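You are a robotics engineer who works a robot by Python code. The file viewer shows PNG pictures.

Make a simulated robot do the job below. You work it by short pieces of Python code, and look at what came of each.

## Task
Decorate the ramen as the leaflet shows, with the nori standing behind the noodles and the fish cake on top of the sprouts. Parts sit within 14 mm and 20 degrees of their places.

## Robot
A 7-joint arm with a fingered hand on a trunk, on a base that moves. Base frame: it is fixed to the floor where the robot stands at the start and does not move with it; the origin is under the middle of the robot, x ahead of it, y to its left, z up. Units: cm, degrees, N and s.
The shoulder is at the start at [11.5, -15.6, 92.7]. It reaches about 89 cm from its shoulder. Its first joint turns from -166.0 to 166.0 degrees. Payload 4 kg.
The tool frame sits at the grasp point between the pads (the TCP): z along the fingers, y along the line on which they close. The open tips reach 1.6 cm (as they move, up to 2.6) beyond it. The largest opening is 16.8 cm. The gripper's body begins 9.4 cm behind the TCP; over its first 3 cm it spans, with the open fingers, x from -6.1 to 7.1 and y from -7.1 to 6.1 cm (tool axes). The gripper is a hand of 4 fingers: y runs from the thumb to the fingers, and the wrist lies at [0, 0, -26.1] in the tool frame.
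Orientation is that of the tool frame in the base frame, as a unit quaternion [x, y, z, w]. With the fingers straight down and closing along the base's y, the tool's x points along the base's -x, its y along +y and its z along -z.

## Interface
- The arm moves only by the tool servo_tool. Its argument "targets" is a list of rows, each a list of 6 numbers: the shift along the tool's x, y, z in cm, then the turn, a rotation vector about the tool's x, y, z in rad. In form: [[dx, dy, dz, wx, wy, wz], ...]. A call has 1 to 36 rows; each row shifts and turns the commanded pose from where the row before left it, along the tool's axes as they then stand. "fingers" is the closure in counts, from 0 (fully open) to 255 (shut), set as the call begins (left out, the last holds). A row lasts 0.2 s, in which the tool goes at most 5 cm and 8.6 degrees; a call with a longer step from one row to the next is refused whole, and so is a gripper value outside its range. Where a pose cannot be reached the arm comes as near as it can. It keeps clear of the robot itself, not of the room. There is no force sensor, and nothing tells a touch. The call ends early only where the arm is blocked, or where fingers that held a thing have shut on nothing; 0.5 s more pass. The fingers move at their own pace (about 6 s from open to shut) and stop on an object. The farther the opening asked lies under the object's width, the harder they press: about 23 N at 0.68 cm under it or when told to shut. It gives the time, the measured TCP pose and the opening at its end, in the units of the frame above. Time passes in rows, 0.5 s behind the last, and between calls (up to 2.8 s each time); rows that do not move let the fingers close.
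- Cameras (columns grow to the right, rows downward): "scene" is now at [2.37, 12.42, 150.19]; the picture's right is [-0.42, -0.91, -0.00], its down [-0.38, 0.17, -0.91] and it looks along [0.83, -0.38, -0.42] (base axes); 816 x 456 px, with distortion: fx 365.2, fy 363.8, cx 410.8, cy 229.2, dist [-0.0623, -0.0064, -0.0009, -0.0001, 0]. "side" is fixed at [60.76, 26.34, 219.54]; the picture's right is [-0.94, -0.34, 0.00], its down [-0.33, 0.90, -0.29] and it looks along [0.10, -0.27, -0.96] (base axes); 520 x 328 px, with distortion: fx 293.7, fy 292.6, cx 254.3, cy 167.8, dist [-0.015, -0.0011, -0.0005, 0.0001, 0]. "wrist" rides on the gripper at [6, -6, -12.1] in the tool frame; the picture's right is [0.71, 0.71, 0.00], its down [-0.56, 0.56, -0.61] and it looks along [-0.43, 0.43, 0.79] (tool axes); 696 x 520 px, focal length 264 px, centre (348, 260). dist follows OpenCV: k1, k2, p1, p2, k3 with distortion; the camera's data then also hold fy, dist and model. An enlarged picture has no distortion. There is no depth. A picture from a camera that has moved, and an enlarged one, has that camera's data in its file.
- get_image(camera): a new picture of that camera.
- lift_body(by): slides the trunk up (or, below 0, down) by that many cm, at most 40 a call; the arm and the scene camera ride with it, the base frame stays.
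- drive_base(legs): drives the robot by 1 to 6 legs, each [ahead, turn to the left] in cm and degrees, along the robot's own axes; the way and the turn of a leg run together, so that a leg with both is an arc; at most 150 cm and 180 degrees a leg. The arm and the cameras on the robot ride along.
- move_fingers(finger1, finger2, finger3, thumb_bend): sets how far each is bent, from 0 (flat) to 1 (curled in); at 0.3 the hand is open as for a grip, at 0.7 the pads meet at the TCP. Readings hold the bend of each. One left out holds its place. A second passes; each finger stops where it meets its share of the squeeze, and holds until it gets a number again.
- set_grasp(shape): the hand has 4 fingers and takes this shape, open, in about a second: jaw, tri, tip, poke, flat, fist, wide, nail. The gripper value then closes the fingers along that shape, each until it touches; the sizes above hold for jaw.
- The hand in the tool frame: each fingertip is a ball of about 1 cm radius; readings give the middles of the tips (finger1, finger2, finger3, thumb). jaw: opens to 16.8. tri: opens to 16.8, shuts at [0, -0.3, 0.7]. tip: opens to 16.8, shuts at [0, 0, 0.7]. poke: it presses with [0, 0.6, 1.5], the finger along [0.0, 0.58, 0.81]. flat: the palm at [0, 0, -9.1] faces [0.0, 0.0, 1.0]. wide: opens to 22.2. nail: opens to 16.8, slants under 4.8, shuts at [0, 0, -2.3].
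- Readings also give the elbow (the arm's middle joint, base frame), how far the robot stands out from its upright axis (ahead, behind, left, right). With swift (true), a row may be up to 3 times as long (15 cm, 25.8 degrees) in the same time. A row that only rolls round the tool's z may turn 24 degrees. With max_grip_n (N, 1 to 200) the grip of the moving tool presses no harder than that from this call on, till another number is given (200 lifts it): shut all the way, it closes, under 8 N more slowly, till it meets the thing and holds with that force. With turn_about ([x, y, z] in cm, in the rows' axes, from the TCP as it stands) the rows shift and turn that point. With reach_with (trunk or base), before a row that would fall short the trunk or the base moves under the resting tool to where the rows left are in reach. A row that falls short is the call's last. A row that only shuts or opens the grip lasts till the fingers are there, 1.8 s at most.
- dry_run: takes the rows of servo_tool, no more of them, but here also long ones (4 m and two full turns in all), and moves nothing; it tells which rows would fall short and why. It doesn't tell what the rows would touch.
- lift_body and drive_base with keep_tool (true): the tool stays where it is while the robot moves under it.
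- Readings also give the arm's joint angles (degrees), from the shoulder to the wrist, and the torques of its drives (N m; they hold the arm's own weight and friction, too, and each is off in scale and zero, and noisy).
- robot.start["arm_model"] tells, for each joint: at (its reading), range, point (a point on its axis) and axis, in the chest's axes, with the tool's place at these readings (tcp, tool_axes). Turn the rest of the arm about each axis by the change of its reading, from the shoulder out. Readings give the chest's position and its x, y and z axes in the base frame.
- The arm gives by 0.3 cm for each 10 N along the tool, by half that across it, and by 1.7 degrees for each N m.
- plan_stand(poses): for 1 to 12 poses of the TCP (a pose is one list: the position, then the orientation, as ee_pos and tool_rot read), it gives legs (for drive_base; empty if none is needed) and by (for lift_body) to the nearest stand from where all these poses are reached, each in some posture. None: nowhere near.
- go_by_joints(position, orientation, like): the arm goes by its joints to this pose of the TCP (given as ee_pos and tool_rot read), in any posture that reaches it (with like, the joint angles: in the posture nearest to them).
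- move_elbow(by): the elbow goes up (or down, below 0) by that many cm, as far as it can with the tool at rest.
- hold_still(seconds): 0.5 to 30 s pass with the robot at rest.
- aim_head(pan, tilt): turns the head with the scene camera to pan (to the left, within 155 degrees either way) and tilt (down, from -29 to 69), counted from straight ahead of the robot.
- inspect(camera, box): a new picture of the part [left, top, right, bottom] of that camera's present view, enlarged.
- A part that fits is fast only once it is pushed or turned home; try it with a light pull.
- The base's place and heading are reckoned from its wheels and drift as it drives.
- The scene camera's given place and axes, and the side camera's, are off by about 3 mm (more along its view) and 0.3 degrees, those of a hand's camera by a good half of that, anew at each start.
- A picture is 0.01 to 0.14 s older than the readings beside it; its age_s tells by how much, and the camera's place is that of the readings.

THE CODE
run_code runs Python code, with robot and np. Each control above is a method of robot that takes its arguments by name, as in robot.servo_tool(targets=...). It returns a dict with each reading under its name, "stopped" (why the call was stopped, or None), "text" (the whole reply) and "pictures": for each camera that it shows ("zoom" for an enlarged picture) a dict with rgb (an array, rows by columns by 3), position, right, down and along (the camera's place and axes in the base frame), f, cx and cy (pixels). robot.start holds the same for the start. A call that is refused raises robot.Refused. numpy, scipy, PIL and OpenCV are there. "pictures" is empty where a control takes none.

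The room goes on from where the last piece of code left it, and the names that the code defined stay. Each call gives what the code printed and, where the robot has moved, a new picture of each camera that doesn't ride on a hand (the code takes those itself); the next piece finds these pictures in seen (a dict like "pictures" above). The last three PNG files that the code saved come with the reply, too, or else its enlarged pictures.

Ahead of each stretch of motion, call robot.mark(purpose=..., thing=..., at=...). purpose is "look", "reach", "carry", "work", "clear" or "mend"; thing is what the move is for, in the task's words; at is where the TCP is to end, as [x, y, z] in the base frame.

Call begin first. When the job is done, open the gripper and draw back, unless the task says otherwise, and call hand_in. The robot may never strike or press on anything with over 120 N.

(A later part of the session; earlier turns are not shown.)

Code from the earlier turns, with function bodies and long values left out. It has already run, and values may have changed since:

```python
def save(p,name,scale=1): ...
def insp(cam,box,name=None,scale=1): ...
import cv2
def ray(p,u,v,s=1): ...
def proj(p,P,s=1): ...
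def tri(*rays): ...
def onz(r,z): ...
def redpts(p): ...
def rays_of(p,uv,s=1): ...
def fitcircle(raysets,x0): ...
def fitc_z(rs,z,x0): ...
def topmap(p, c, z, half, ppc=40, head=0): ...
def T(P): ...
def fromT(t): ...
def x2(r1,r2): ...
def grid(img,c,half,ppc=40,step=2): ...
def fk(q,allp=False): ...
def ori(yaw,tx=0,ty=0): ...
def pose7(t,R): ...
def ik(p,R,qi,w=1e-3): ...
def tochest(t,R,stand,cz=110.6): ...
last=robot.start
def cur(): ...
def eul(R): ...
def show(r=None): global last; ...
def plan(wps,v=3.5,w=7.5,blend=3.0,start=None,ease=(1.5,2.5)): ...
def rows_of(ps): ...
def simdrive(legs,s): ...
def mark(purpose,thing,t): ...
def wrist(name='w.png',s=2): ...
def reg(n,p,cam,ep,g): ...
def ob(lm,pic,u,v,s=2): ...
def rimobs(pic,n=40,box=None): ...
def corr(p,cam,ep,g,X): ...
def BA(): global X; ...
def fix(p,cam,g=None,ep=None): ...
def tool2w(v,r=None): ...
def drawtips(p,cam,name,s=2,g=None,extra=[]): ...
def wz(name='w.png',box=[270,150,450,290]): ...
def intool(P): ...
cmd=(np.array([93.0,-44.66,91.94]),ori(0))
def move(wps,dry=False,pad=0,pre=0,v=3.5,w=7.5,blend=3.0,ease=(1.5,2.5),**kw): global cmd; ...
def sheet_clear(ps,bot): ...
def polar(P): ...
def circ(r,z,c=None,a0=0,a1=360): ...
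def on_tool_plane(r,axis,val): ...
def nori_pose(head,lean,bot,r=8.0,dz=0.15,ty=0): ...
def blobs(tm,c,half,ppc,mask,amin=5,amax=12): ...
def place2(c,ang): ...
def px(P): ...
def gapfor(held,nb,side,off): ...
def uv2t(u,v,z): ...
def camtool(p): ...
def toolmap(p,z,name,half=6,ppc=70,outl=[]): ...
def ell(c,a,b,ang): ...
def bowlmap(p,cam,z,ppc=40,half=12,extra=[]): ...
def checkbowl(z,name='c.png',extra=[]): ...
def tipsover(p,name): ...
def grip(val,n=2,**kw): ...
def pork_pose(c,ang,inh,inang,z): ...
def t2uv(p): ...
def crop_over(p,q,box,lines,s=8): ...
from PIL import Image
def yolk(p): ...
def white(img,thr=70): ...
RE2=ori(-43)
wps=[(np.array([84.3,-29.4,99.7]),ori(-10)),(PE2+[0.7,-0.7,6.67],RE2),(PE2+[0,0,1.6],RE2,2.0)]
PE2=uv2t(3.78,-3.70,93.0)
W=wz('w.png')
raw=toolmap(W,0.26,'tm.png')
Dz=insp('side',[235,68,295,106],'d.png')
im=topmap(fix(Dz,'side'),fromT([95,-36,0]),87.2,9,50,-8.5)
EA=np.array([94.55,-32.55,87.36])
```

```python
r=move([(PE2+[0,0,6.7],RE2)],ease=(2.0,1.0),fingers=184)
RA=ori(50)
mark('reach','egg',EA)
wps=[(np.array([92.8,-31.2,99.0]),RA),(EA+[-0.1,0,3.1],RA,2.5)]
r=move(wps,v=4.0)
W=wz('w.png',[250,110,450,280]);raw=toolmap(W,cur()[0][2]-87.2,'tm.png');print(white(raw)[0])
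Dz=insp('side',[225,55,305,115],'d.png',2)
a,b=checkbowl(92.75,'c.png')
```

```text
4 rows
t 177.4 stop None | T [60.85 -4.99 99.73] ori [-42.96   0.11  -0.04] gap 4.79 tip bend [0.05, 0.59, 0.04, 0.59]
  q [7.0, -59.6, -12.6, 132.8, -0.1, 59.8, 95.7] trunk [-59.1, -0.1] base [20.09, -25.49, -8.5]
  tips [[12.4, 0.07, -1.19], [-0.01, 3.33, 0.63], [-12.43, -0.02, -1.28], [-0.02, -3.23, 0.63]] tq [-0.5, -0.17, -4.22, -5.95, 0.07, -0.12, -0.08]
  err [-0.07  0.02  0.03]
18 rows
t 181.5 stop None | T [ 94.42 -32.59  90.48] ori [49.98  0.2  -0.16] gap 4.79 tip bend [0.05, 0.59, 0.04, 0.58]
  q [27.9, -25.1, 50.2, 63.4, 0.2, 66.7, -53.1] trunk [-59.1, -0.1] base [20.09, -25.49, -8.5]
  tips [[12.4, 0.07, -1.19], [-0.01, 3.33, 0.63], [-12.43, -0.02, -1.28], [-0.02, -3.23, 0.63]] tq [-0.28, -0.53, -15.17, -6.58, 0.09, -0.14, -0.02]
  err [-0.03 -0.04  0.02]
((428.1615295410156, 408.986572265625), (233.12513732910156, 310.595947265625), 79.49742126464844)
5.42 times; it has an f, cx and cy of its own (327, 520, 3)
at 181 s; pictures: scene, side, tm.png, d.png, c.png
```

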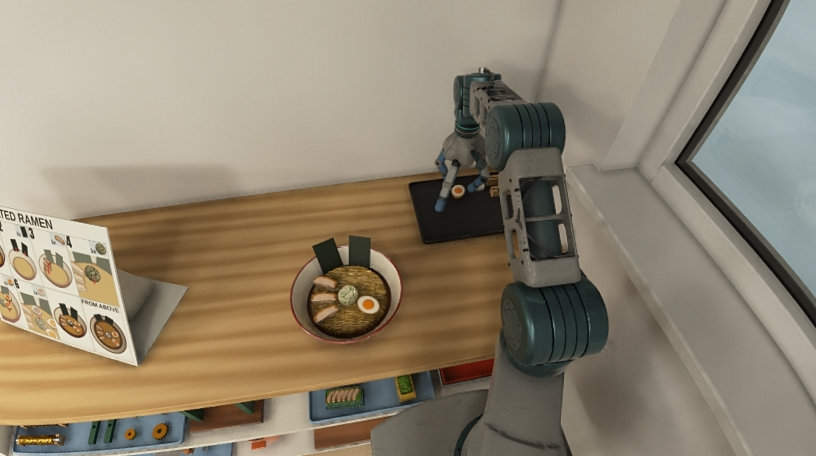

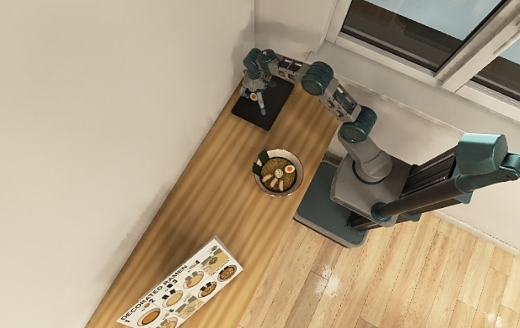

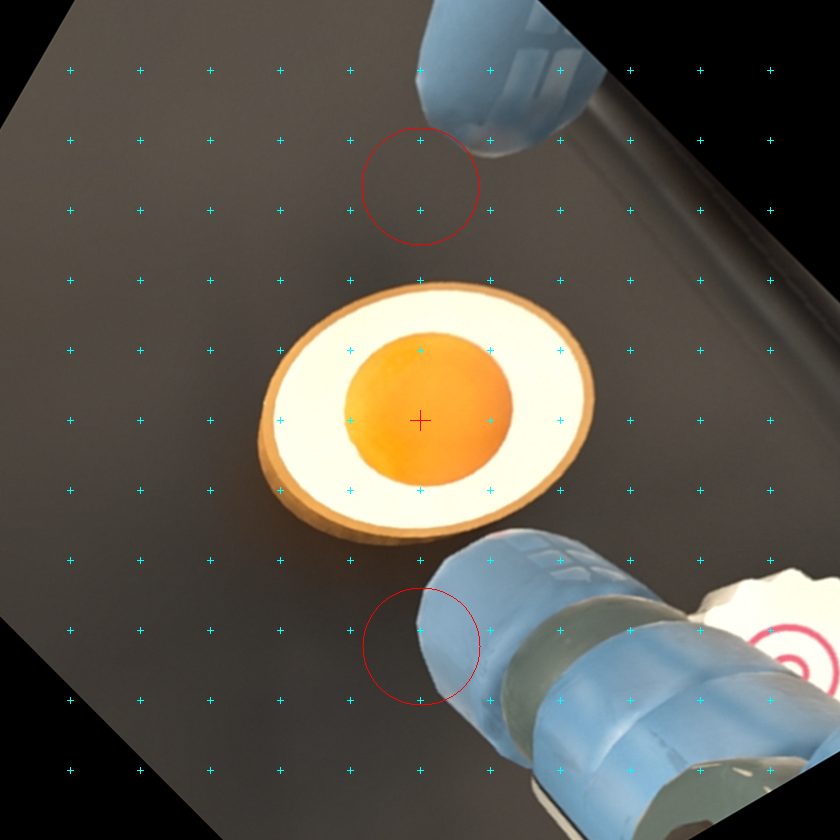

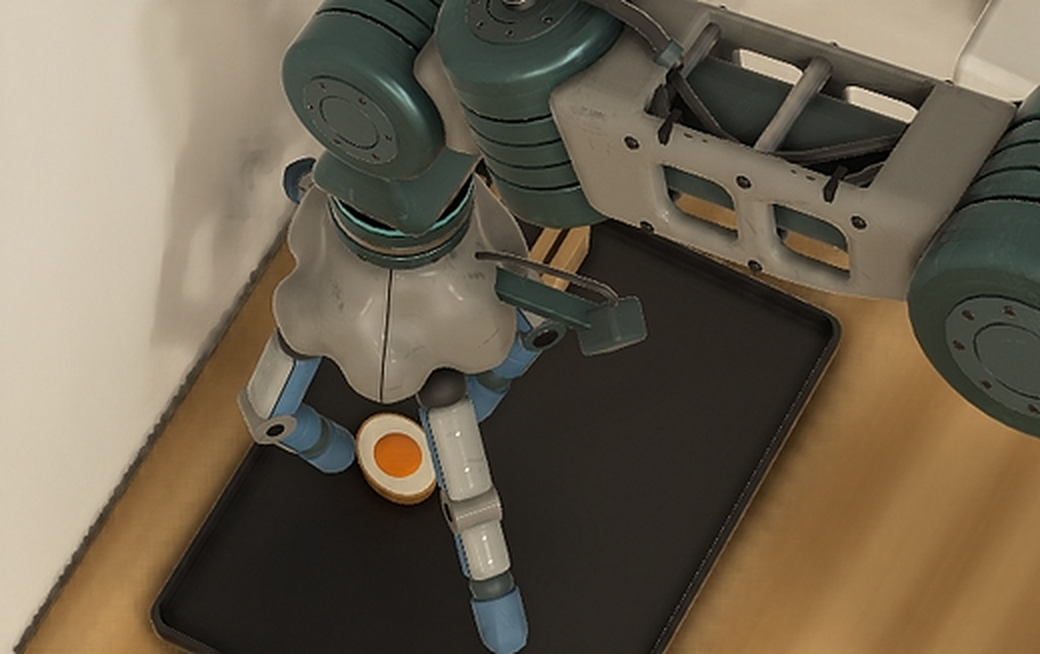

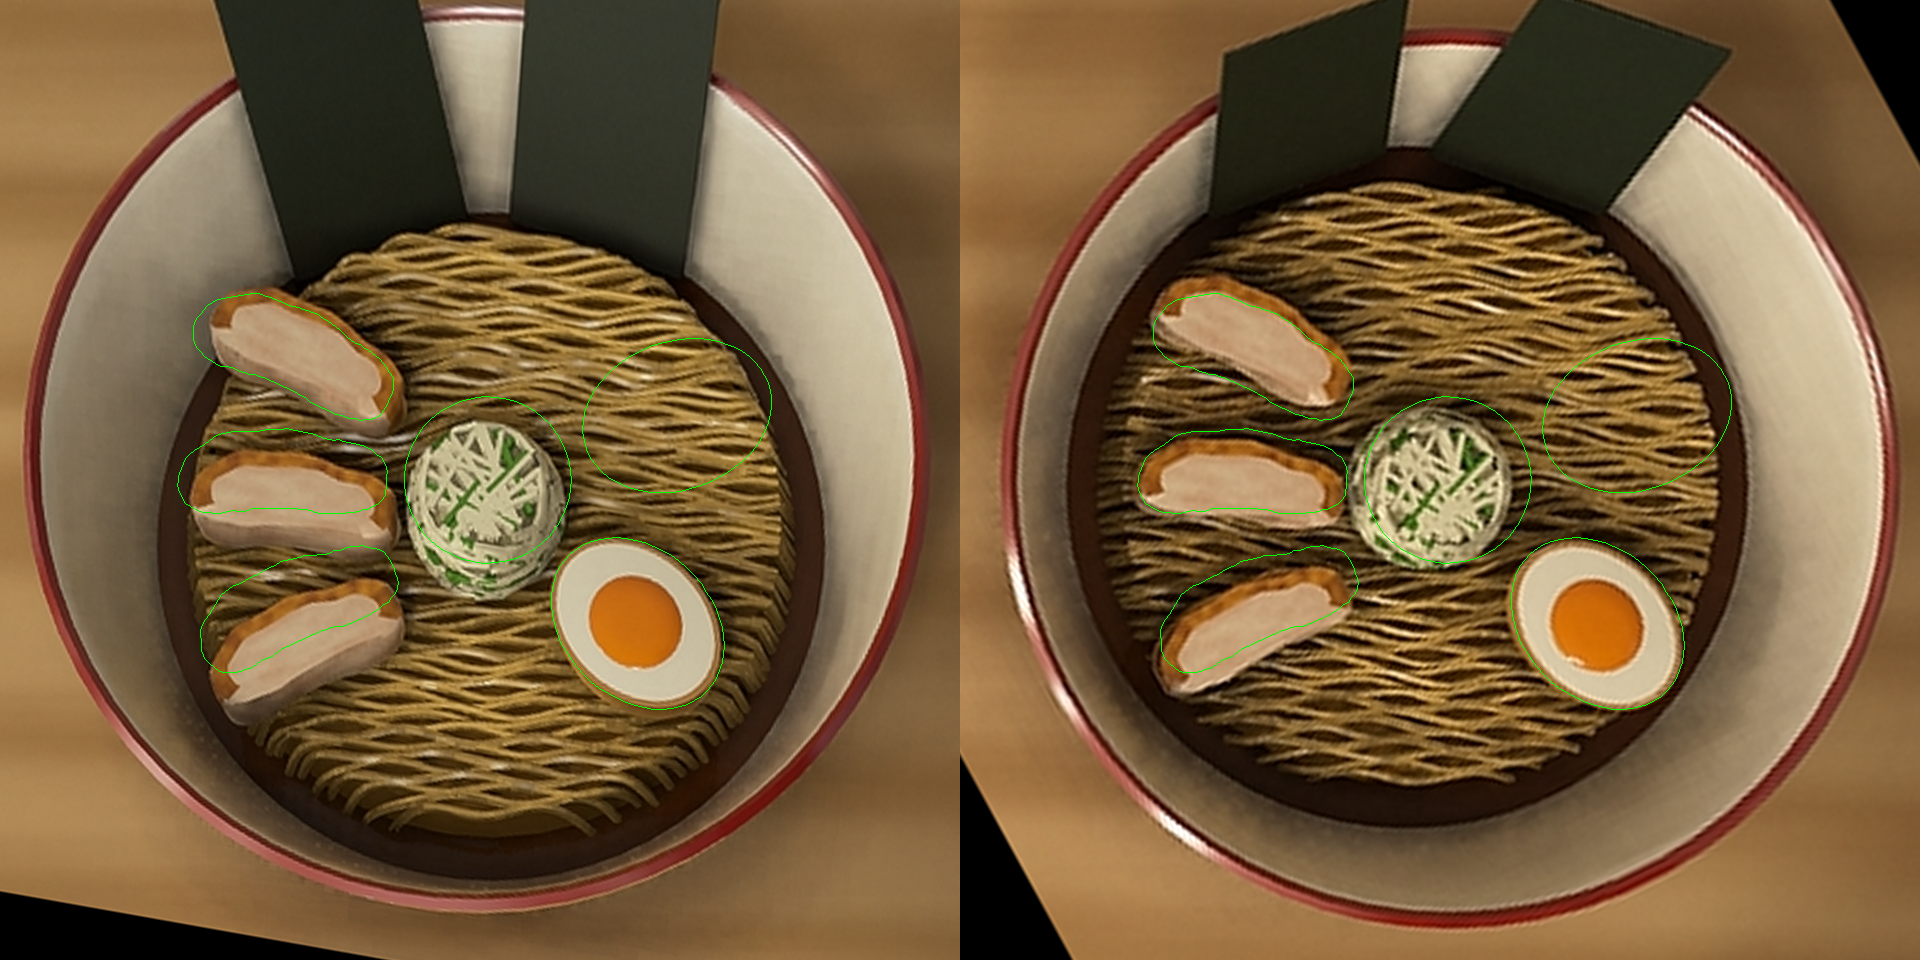

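```python
EA=np.array([94.62,-32.56,87.36]);RA=ori(51)
mark('reach','egg',EA)
r=move([(EA,RA)],v=0.9)
W0=wz('w0.png');raw=toolmap(W0,cur()[0][2]-87.2,'tm0.png');e0=white(raw)[0];print(e0)
zg=cur()[0][2]
if abs(e0[0][0]-420)<25 and abs(e0[0][1]-420)<25:
    r=grip(219,1)
    r=robot.move_fingers(finger1=0.0,finger3=0.0);show(r)
    W=wz('w.png');raw=toolmap(W,zg-87.2,'tm.png');print(white(raw)[0])
```

```text
5 rows
t 183.0 stop None | T [ 94.57 -32.61  87.32] ori [51.11  0.41 -0.07] gap 4.79 tip bend [0.05, 0.59, 0.04, 0.58]
  q [29.9, -27.7, 54.3, 62.5, 0.3, 63.5, -53.5] trunk [-59.1, -0.1] base [20.09, -25.49, -8.5]
  tips [[12.4, 0.07, -1.19], [-0.01, 3.33, 0.63], [-12.43, -0.02, -1.28], [-0.02, -3.23, 0.63]] tq [0.04, -0.26, -16.28, -6.12, -0.05, -0.12, -0.03]
  err [-0.05 -0.05 -0.04]
((418.7579650878906, 422.0520935058594), (231.7323760986328, 309.01605224609375), 80.55974578857422)
t 184.1 stop None | T [ 94.56 -32.65  87.33] ori [51.11  0.3  -0.12] gap 3.24 tip bend [0.12, 0.63, 0.12, 0.62]
  q [29.9, -27.7, 54.3, 62.5, 0.2, 63.5, -53.4] trunk [-59.1, -0.1] base [20.09, -25.49, -8.5]
  tips [[11.48, 0.06, -0.55], [0.04, 2.49, 0.57], [-11.55, -0.01, -0.55], [-0.04, -2.53, 0.63]] tq [-0.27, -0.49, -16.01, -6.34, -0.01, -0.04, -0.06]
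t 185.0 stop None | T [ 94.57 -32.66  87.33] ori [51.11  0.3  -0.12] gap 10.49 fingers bend [0.11, 0.63, 0.09, 0.62]
  q [29.9, -27.7, 54.3, 62.5, 0.2, 63.5, -53.4] trunk [-59.1, -0.1] base [20.09, -25.49, -8.5]
  tips [[11.69, 0.0, -0.56], [0.06, 2.42, 0.6], [-11.81, 0.08, -0.99], [-0.04, -2.53, 0.63]] tq [-0.18, -0.41, -16.1, -6.32, 0.0, -0.05, -0.07]
((417.1026916503906, 430.3703308105469), (231.89373779296875, 309.8704528808594), 82.22136688232422)
at 185 s; pictures: scene, side, tm0.png, w.png, tm.png
```

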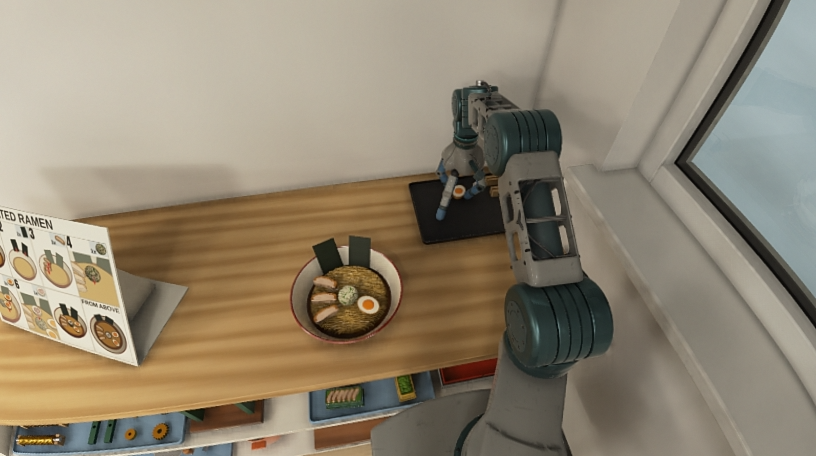

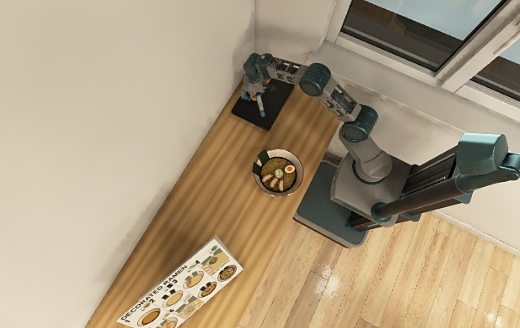

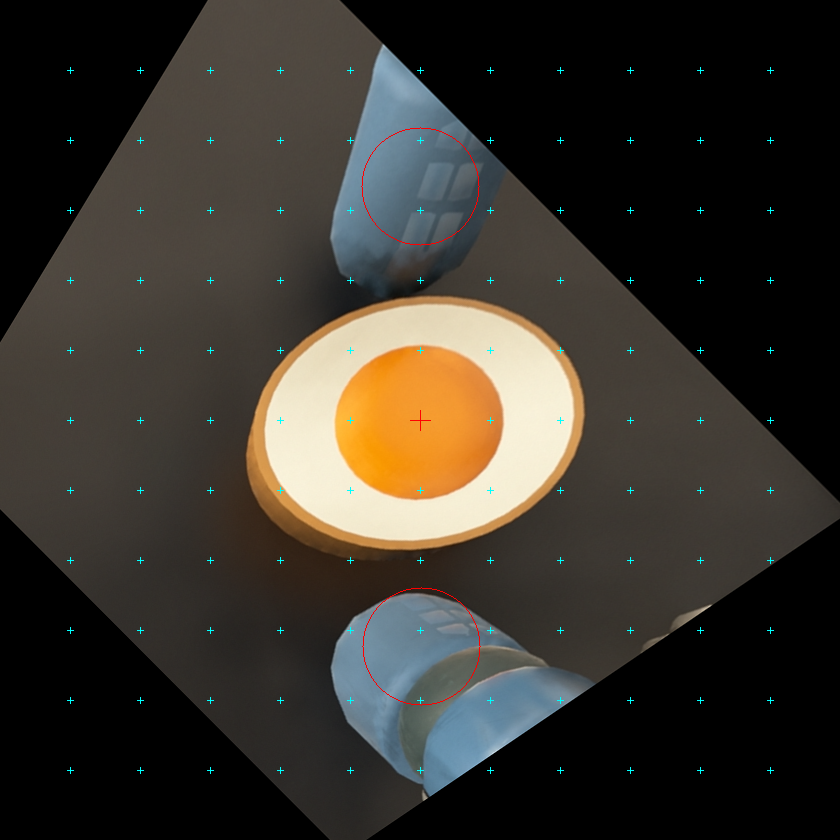

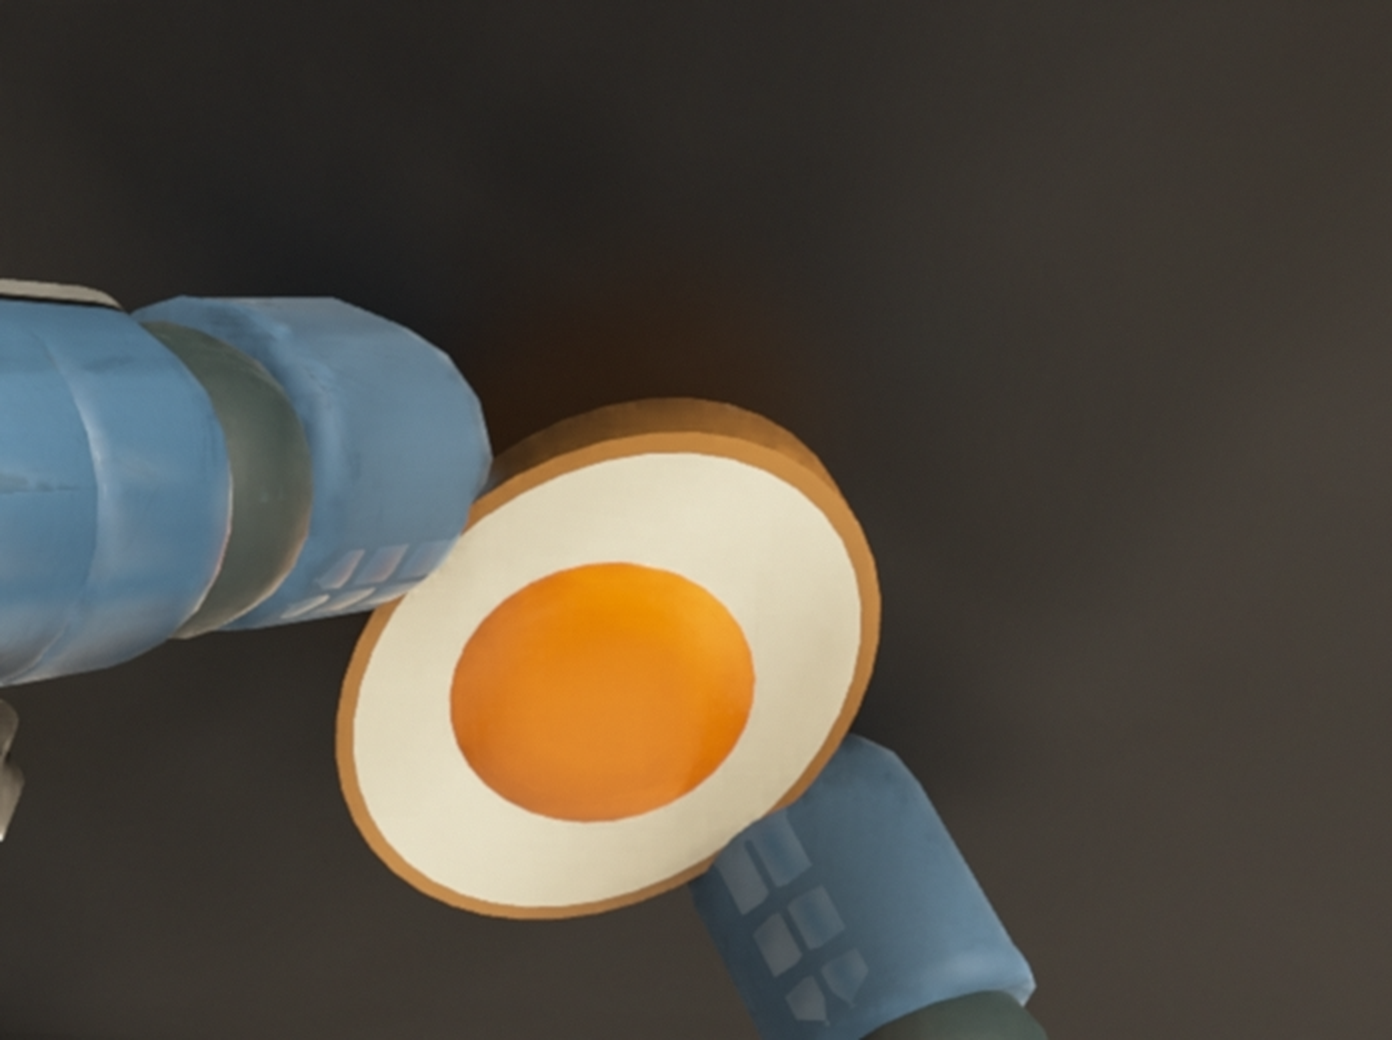

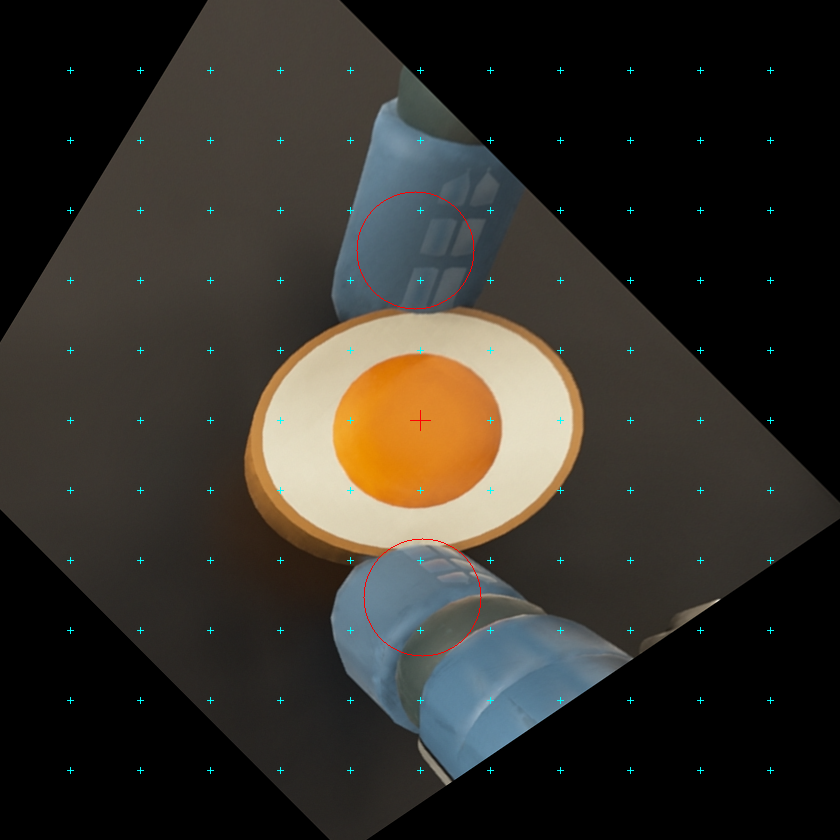

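```python
PE1=uv2t(4.9,2.0,92.92);RE1=ori(15.5)
mark('carry','egg',PE1)
r=move([(EA+[-0.1,0,1.8],RA)],v=0.8)
W=wz('w.png');raw=toolmap(W,zg-87.2,'tm.png');e0=white(raw)[0];print(e0)
if abs(e0[0][0]-417)<12 and abs(e0[0][1]-430)<12:
    wps=[(np.array([91.5,-30.3,99.7]),ori(46)),(PE1+[0.6,-1.0,6.8],RE1),(PE1+[0,0,2.4],RE1,2.0)]
    r=move(wps)
    W=wz('w.png');raw=toolmap(W,cur()[0][2]-92.75,'tm.png',half=7,ppc=60)
    Wf=wrist('wf.png',2);toolmap(Wf,cur()[0][2]-92.75,'tm.png',half=9,ppc=50)
    a,b=checkbowl(cur()[0][2]-0.13,'c.png')
```

```text
4 rows
t 186.1 stop None | T [ 94.39 -32.69  89.24] ori [51.11  0.3  -0.12] gap 10.49 fingers bend [0.11, 0.63, 0.09, 0.62]
  q [29.7, -27.5, 52.2, 62.5, 0.2, 65.5, -53.5] trunk [-59.1, -0.1] base [20.09, -25.49, -8.5]
  tips [[11.69, 0.0, -0.56], [0.06, 2.42, 0.6], [-11.97, 0.04, -1.05], [-0.04, -2.53, 0.63]] tq [-0.68, 0.04, -15.8, -6.68, -0.01, 0.05, -0.08]
  err [-0.13 -0.13  0.08]
((417.0762023925781, 430.3929138183594), (232.0766143798828, 309.701904296875), 82.13338470458984)
17 rows
t 189.8 stop None | T [66.51 -6.03 95.4 ] ori [15.56  0.02  0.32] gap 10.49 fingers bend [0.11, 0.63, 0.09, 0.62]
  q [16.9, -62.4, 3.6, 125.5, 0.3, 51.1, 29.7] trunk [-59.1, -0.1] base [20.09, -25.49, -8.5]
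  tips [[11.69, 0.0, -0.56], [0.06, 2.42, 0.6], [-11.97, 0.04, -1.05], [-0.04, -2.53, 0.63]] tq [-0.02, -0.63, -7.74, -5.68, -0.11, -0.14, -0.06]
  err [-0.11  0.1   0.08]
at 190 s; pictures: scene, side, wf.png, tm.png, c.png
```

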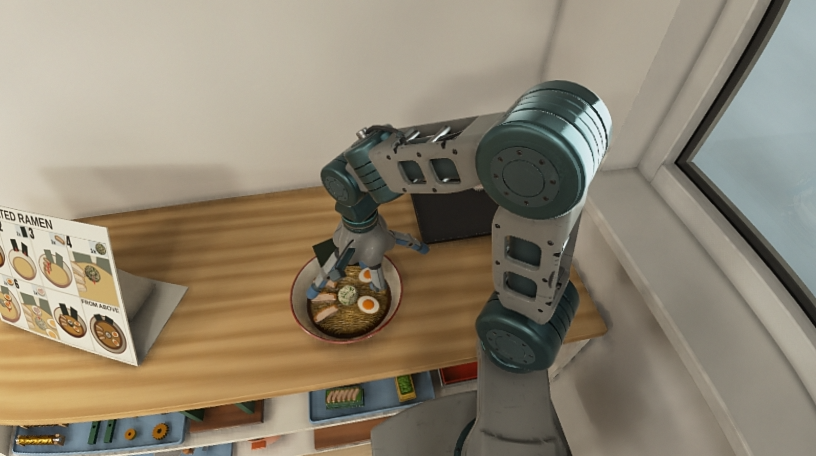

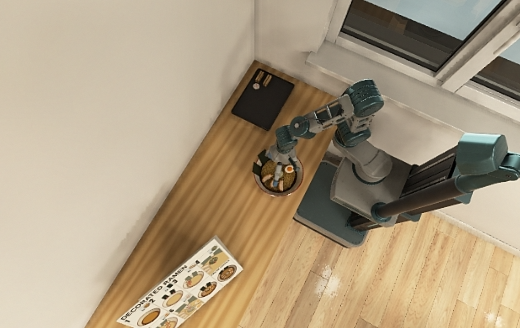

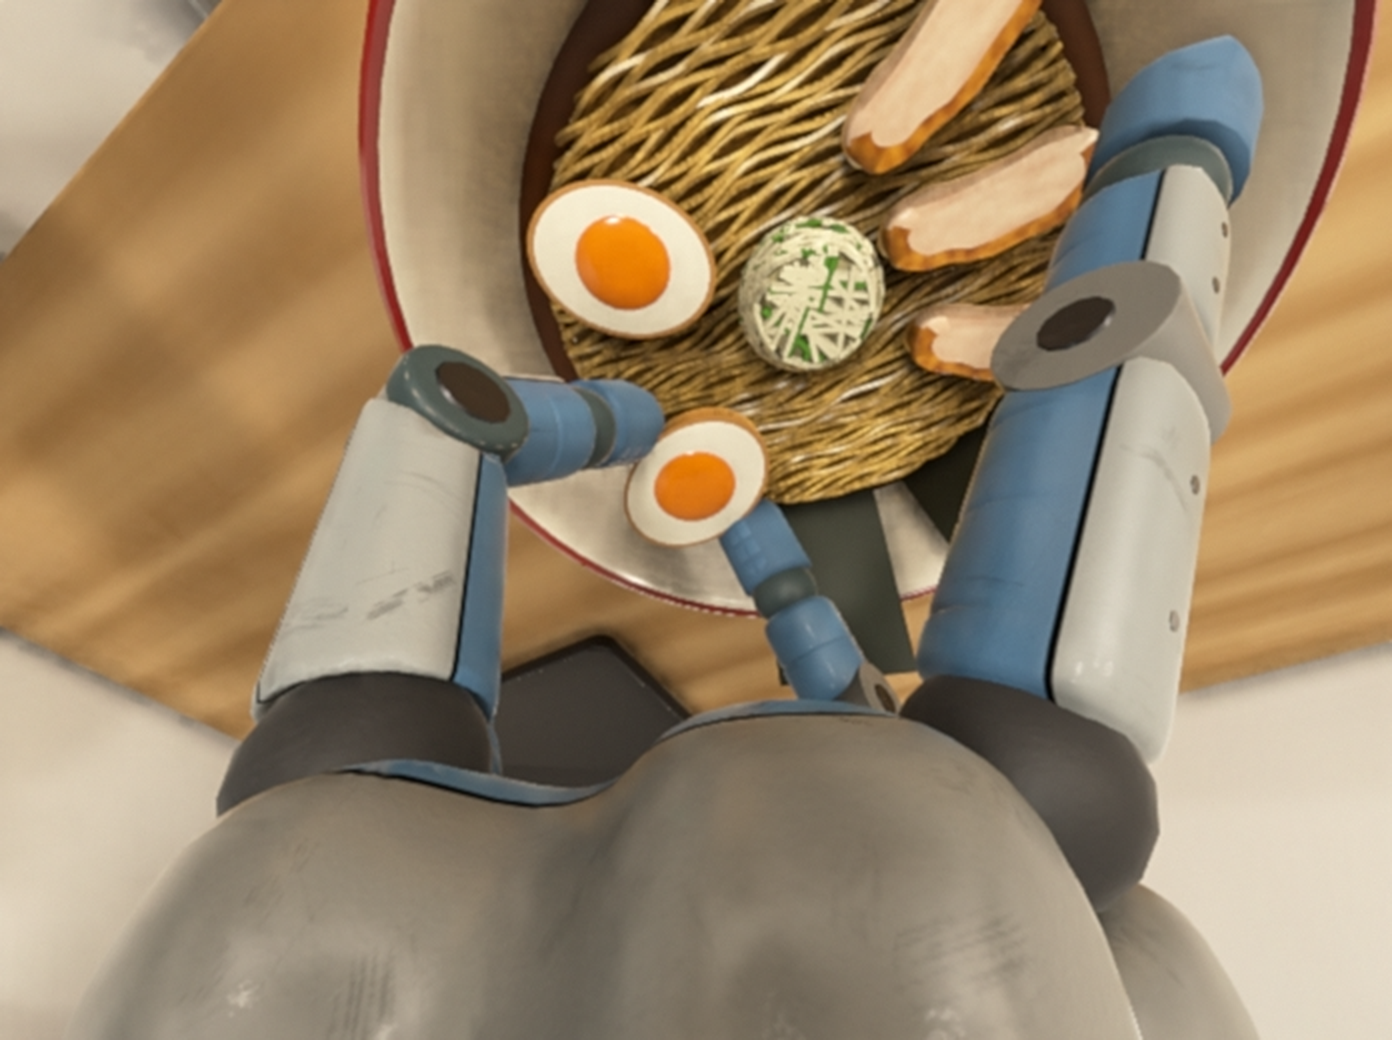

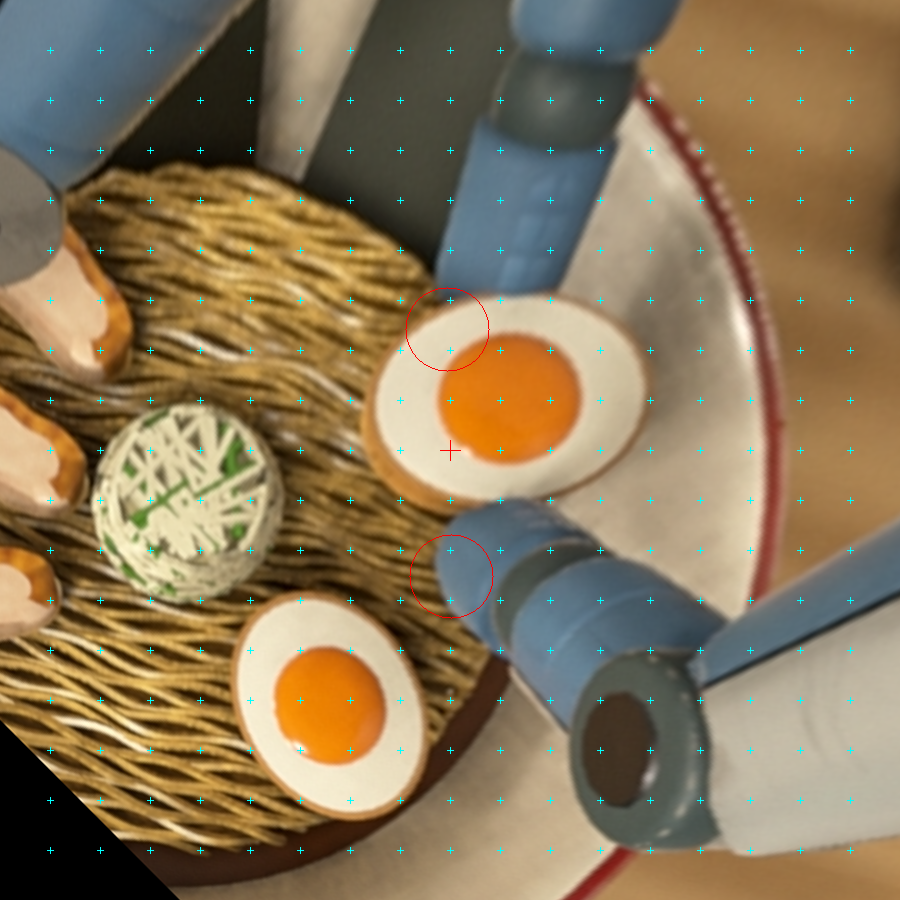

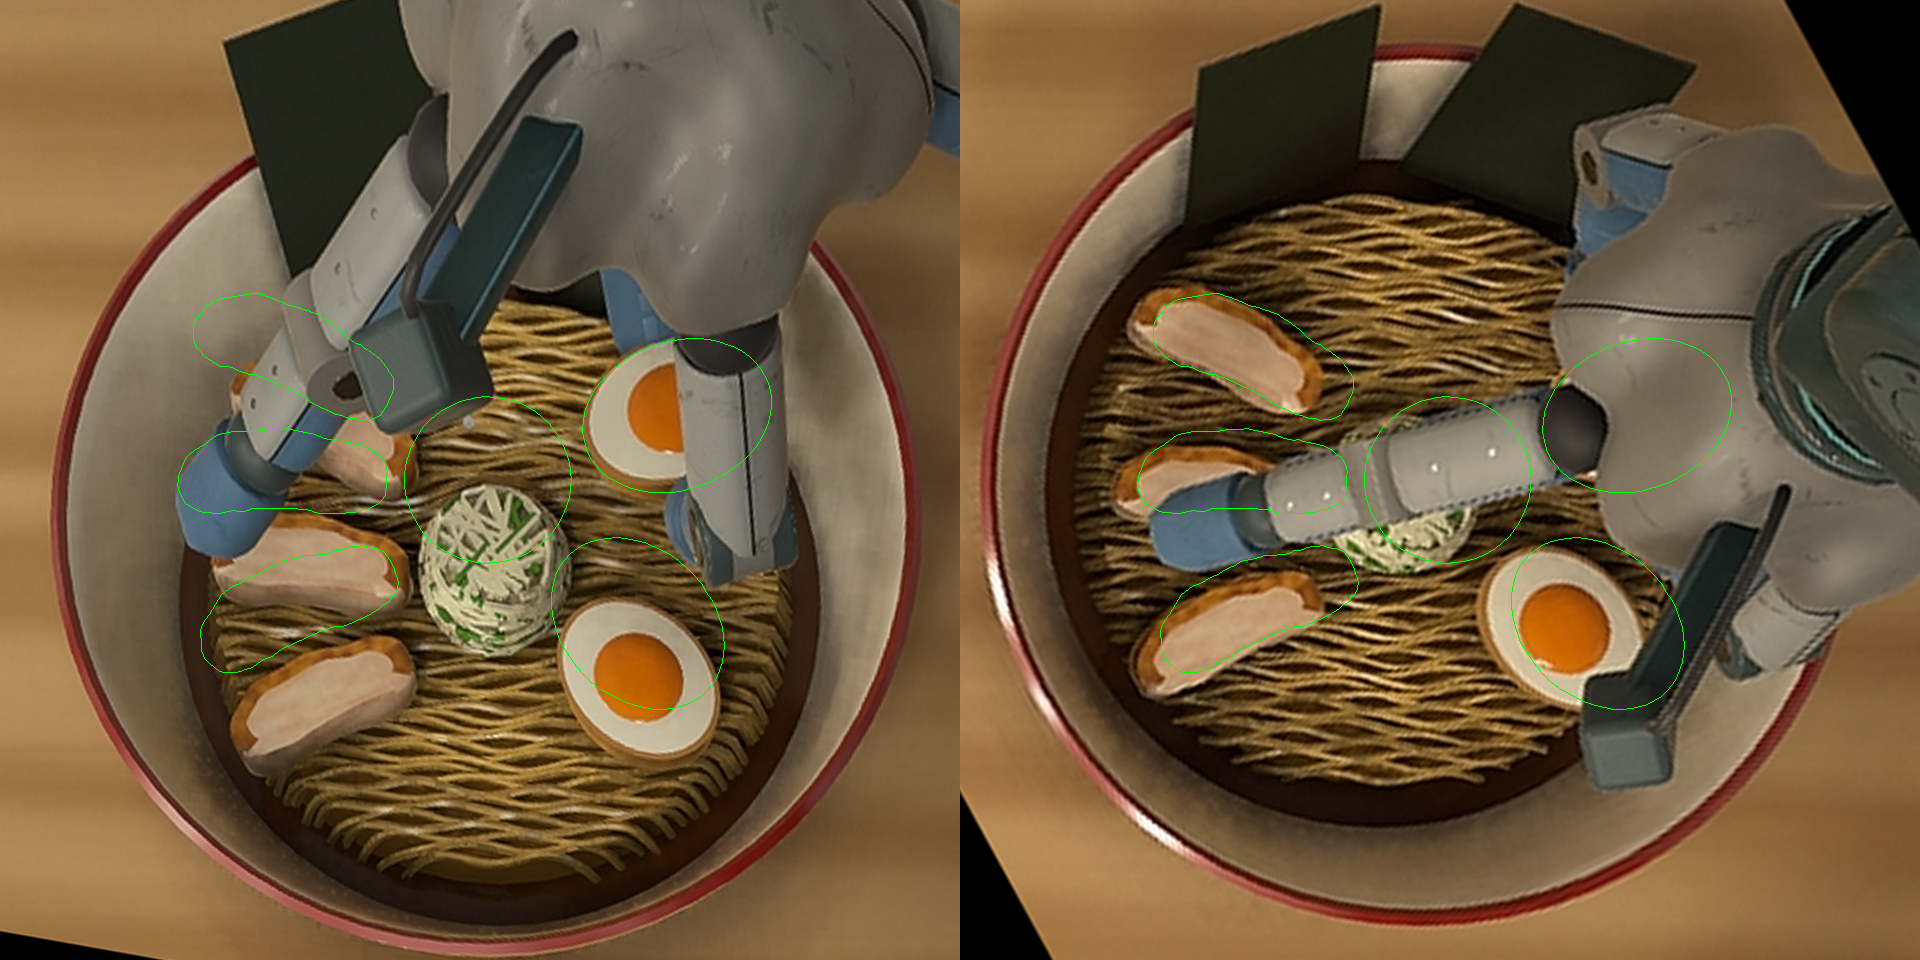

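```python
PE1=uv2t(4.9,1.95,92.88)
mark('carry','egg',PE1)
r=move([(PE1,RE1)],v=0.6)
W=wz('w0.png');raw=toolmap(W,0.13,'tm0.png');print(white(raw)[0])
mark('clear','egg',PE1+[0,0,6.8])
r=grip(193,1)
W=wz('w.png');raw=toolmap(W,0.13,'tm.png');print(white(raw)[0])
Sz=insp('scene',[290,250,420,345],'s.png',2)
```

```text
6 rows
t 191.3 stop None | T [66.45 -6.03 93.06] ori [15.56 -0.07  0.25] gap 10.49 fingers bend [0.11, 0.63, 0.09, 0.62]
  q [16.9, -62.2, 6.6, 127.5, 0.2, 46.1, 29.6] trunk [-59.1, -0.1] base [20.09, -25.49, -8.5]
  tips [[11.69, 0.0, -0.56], [0.06, 2.42, 0.6], [-11.97, 0.04, -1.05], [-0.04, -2.53, 0.63]] tq [-0.21, -0.45, -7.51, -5.19, -0.13, -0.26, -0.06]
  err [-0.12  0.1   0.18]
((415.9178161621094, 426.952880859375), (226.6794891357422, 307.2685241699219), 78.50871276855469)
t 192.6 stop None | T [66.45 -6.01 93.03] ori [15.56 -0.07  0.25] gap 4.24 tip bend [0.05, 0.6, 0.06, 0.6]
  q [16.9, -62.3, 6.6, 127.5, 0.2, 46.0, 29.6] trunk [-59.1, -0.1] base [20.09, -25.49, -8.5]
  tips [[12.38, 0.02, -1.19], [-0.05, 3.01, 0.6], [-12.31, 0.05, -1.17], [0.05, -2.9, 0.68]] tq [-0.13, -0.35, -7.64, -5.33, 0.0, -0.09, -0.08]
((419.99169921875, 428.3607482910156), (231.71206665039062, 307.63031005859375), 83.30313110351562)
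4.66 times; it has an f, cx and cy of its own (453, 816, 3)
at 193 s; pictures: scene, side, w.png, tm.png, s.png
```

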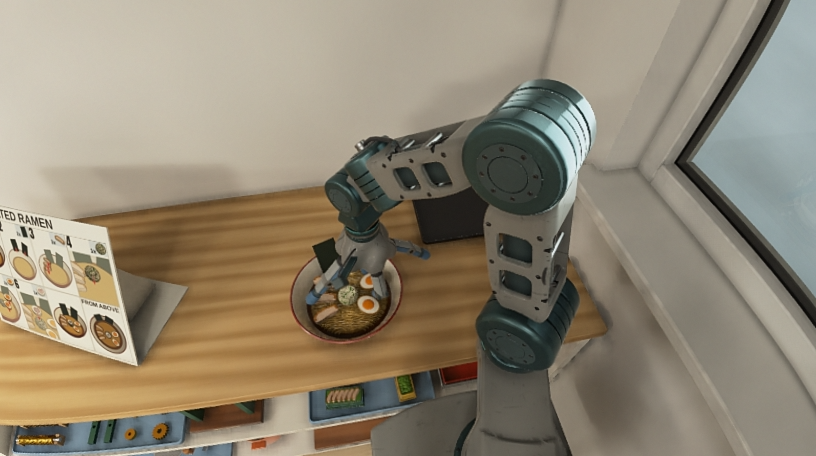

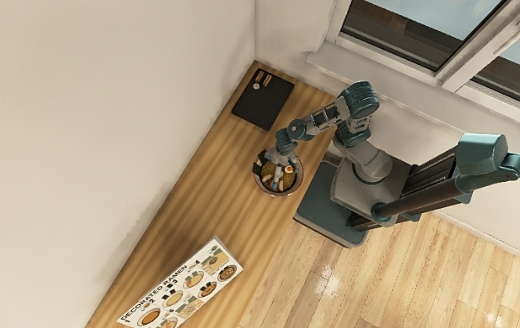

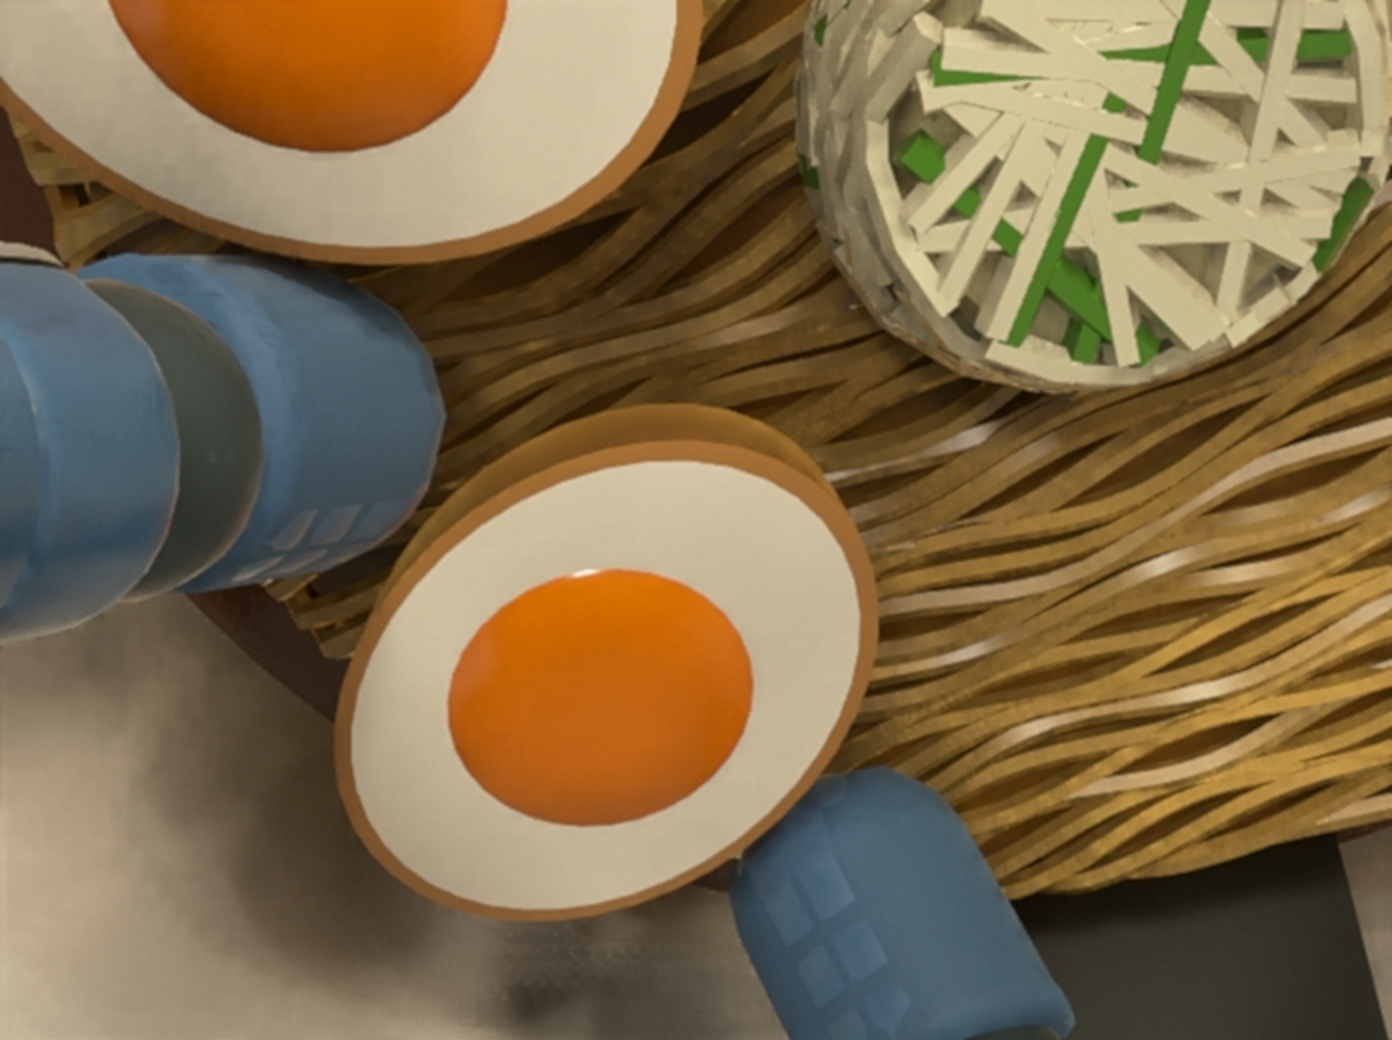

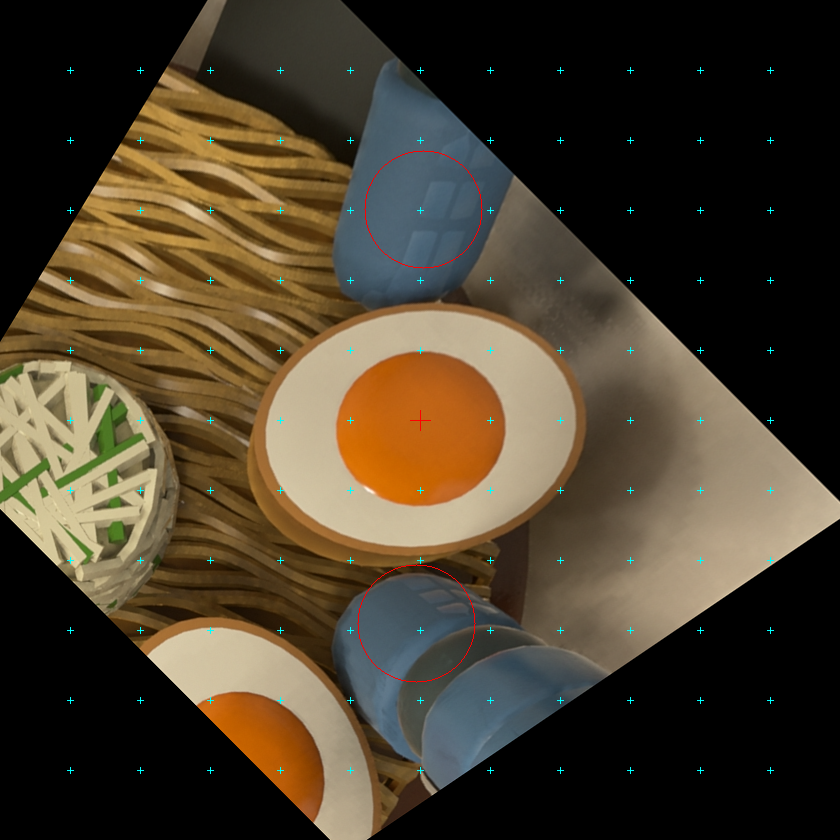

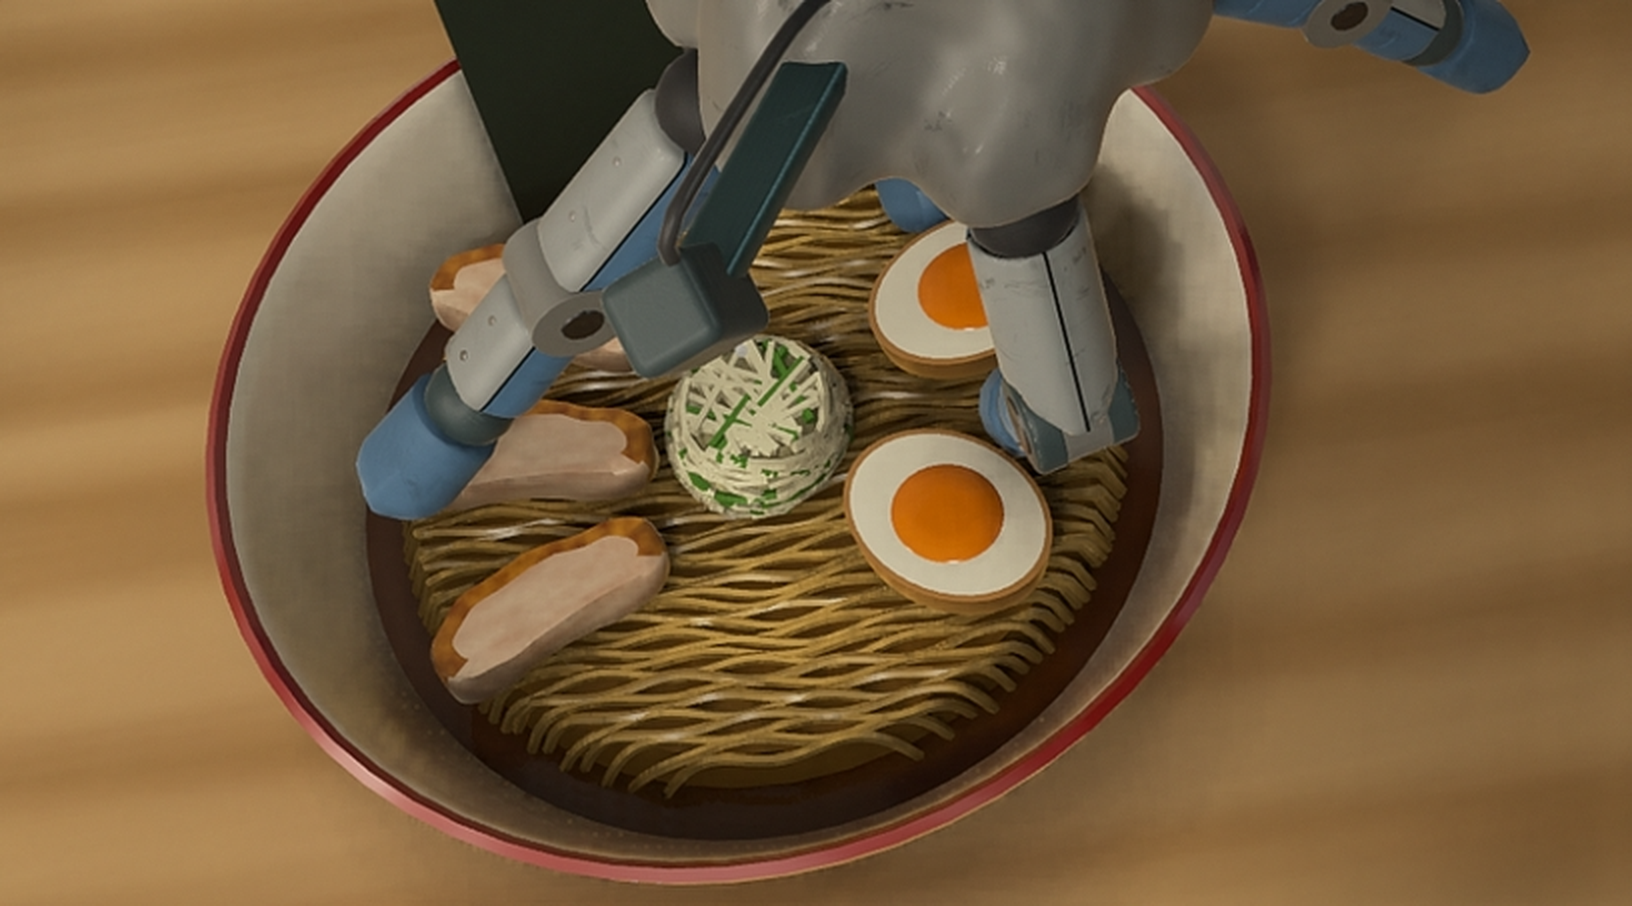

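```python
Lz=insp('scene',[80,305,140,365],'l.png',2)
Dz=insp('side',[240,68,280,98],'d.png')
Sz=insp('scene',[455,160,525,210],None)
im=topmap(fix(Dz,'side'),fromT([96.74,-39.27,0]),86.3,6,70,-8.5)
for i in range(-5,6):
    for j in range(-5,6): cv2.drawMarker(im,(420+70*i,420+70*j),(0,255,255),cv2.MARKER_CROSS,7)
for s_ in (1,-1):
    cv2.circle(im,(int(420+s_*70*2.95*np.sin(np.radians(22))),int(420-s_*70*2.95*np.cos(np.radians(22)))),63,(255,0,0),1)
Image.fromarray(im).save('m.png')
FC=np.array([96.74,-39.27,87.22])
for tx in (0,-3):
    RF=ori(-22,tx)
    ps=move([(PE1+[0,0,6.8],RE1),(np.array([94.5,-37.0,97.5]),RF),(FC+[0,0,2.8],RF),(FC,RF)],dry=True,v=4.0)
```

```text
6.58 times; it has an f, cx and cy of its own (453, 816, 3)
10.83 times; it has an f, cx and cy of its own (327, 520, 3)
8.92 times; it has an f, cx and cy of its own (453, 816, 3)
16 rows
every row is in reach
fingertips at the last pose, as now bent (base frame): [[96.0, -42.6, 88.4], [92.3, -54.8, 86.6], [83.5, -63.8, 88.4], [87.2, -51.7, 86.6]]
16 rows
every row is in reach
fingertips at the last pose, as now bent (base frame): [[96.0, -42.6, 88.4], [92.4, -54.8, 86.8], [83.5, -63.8, 88.5], [87.2, -51.7, 86.5]]
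at 193 s; pictures: scene, side, l.png, d.png, m.png
```

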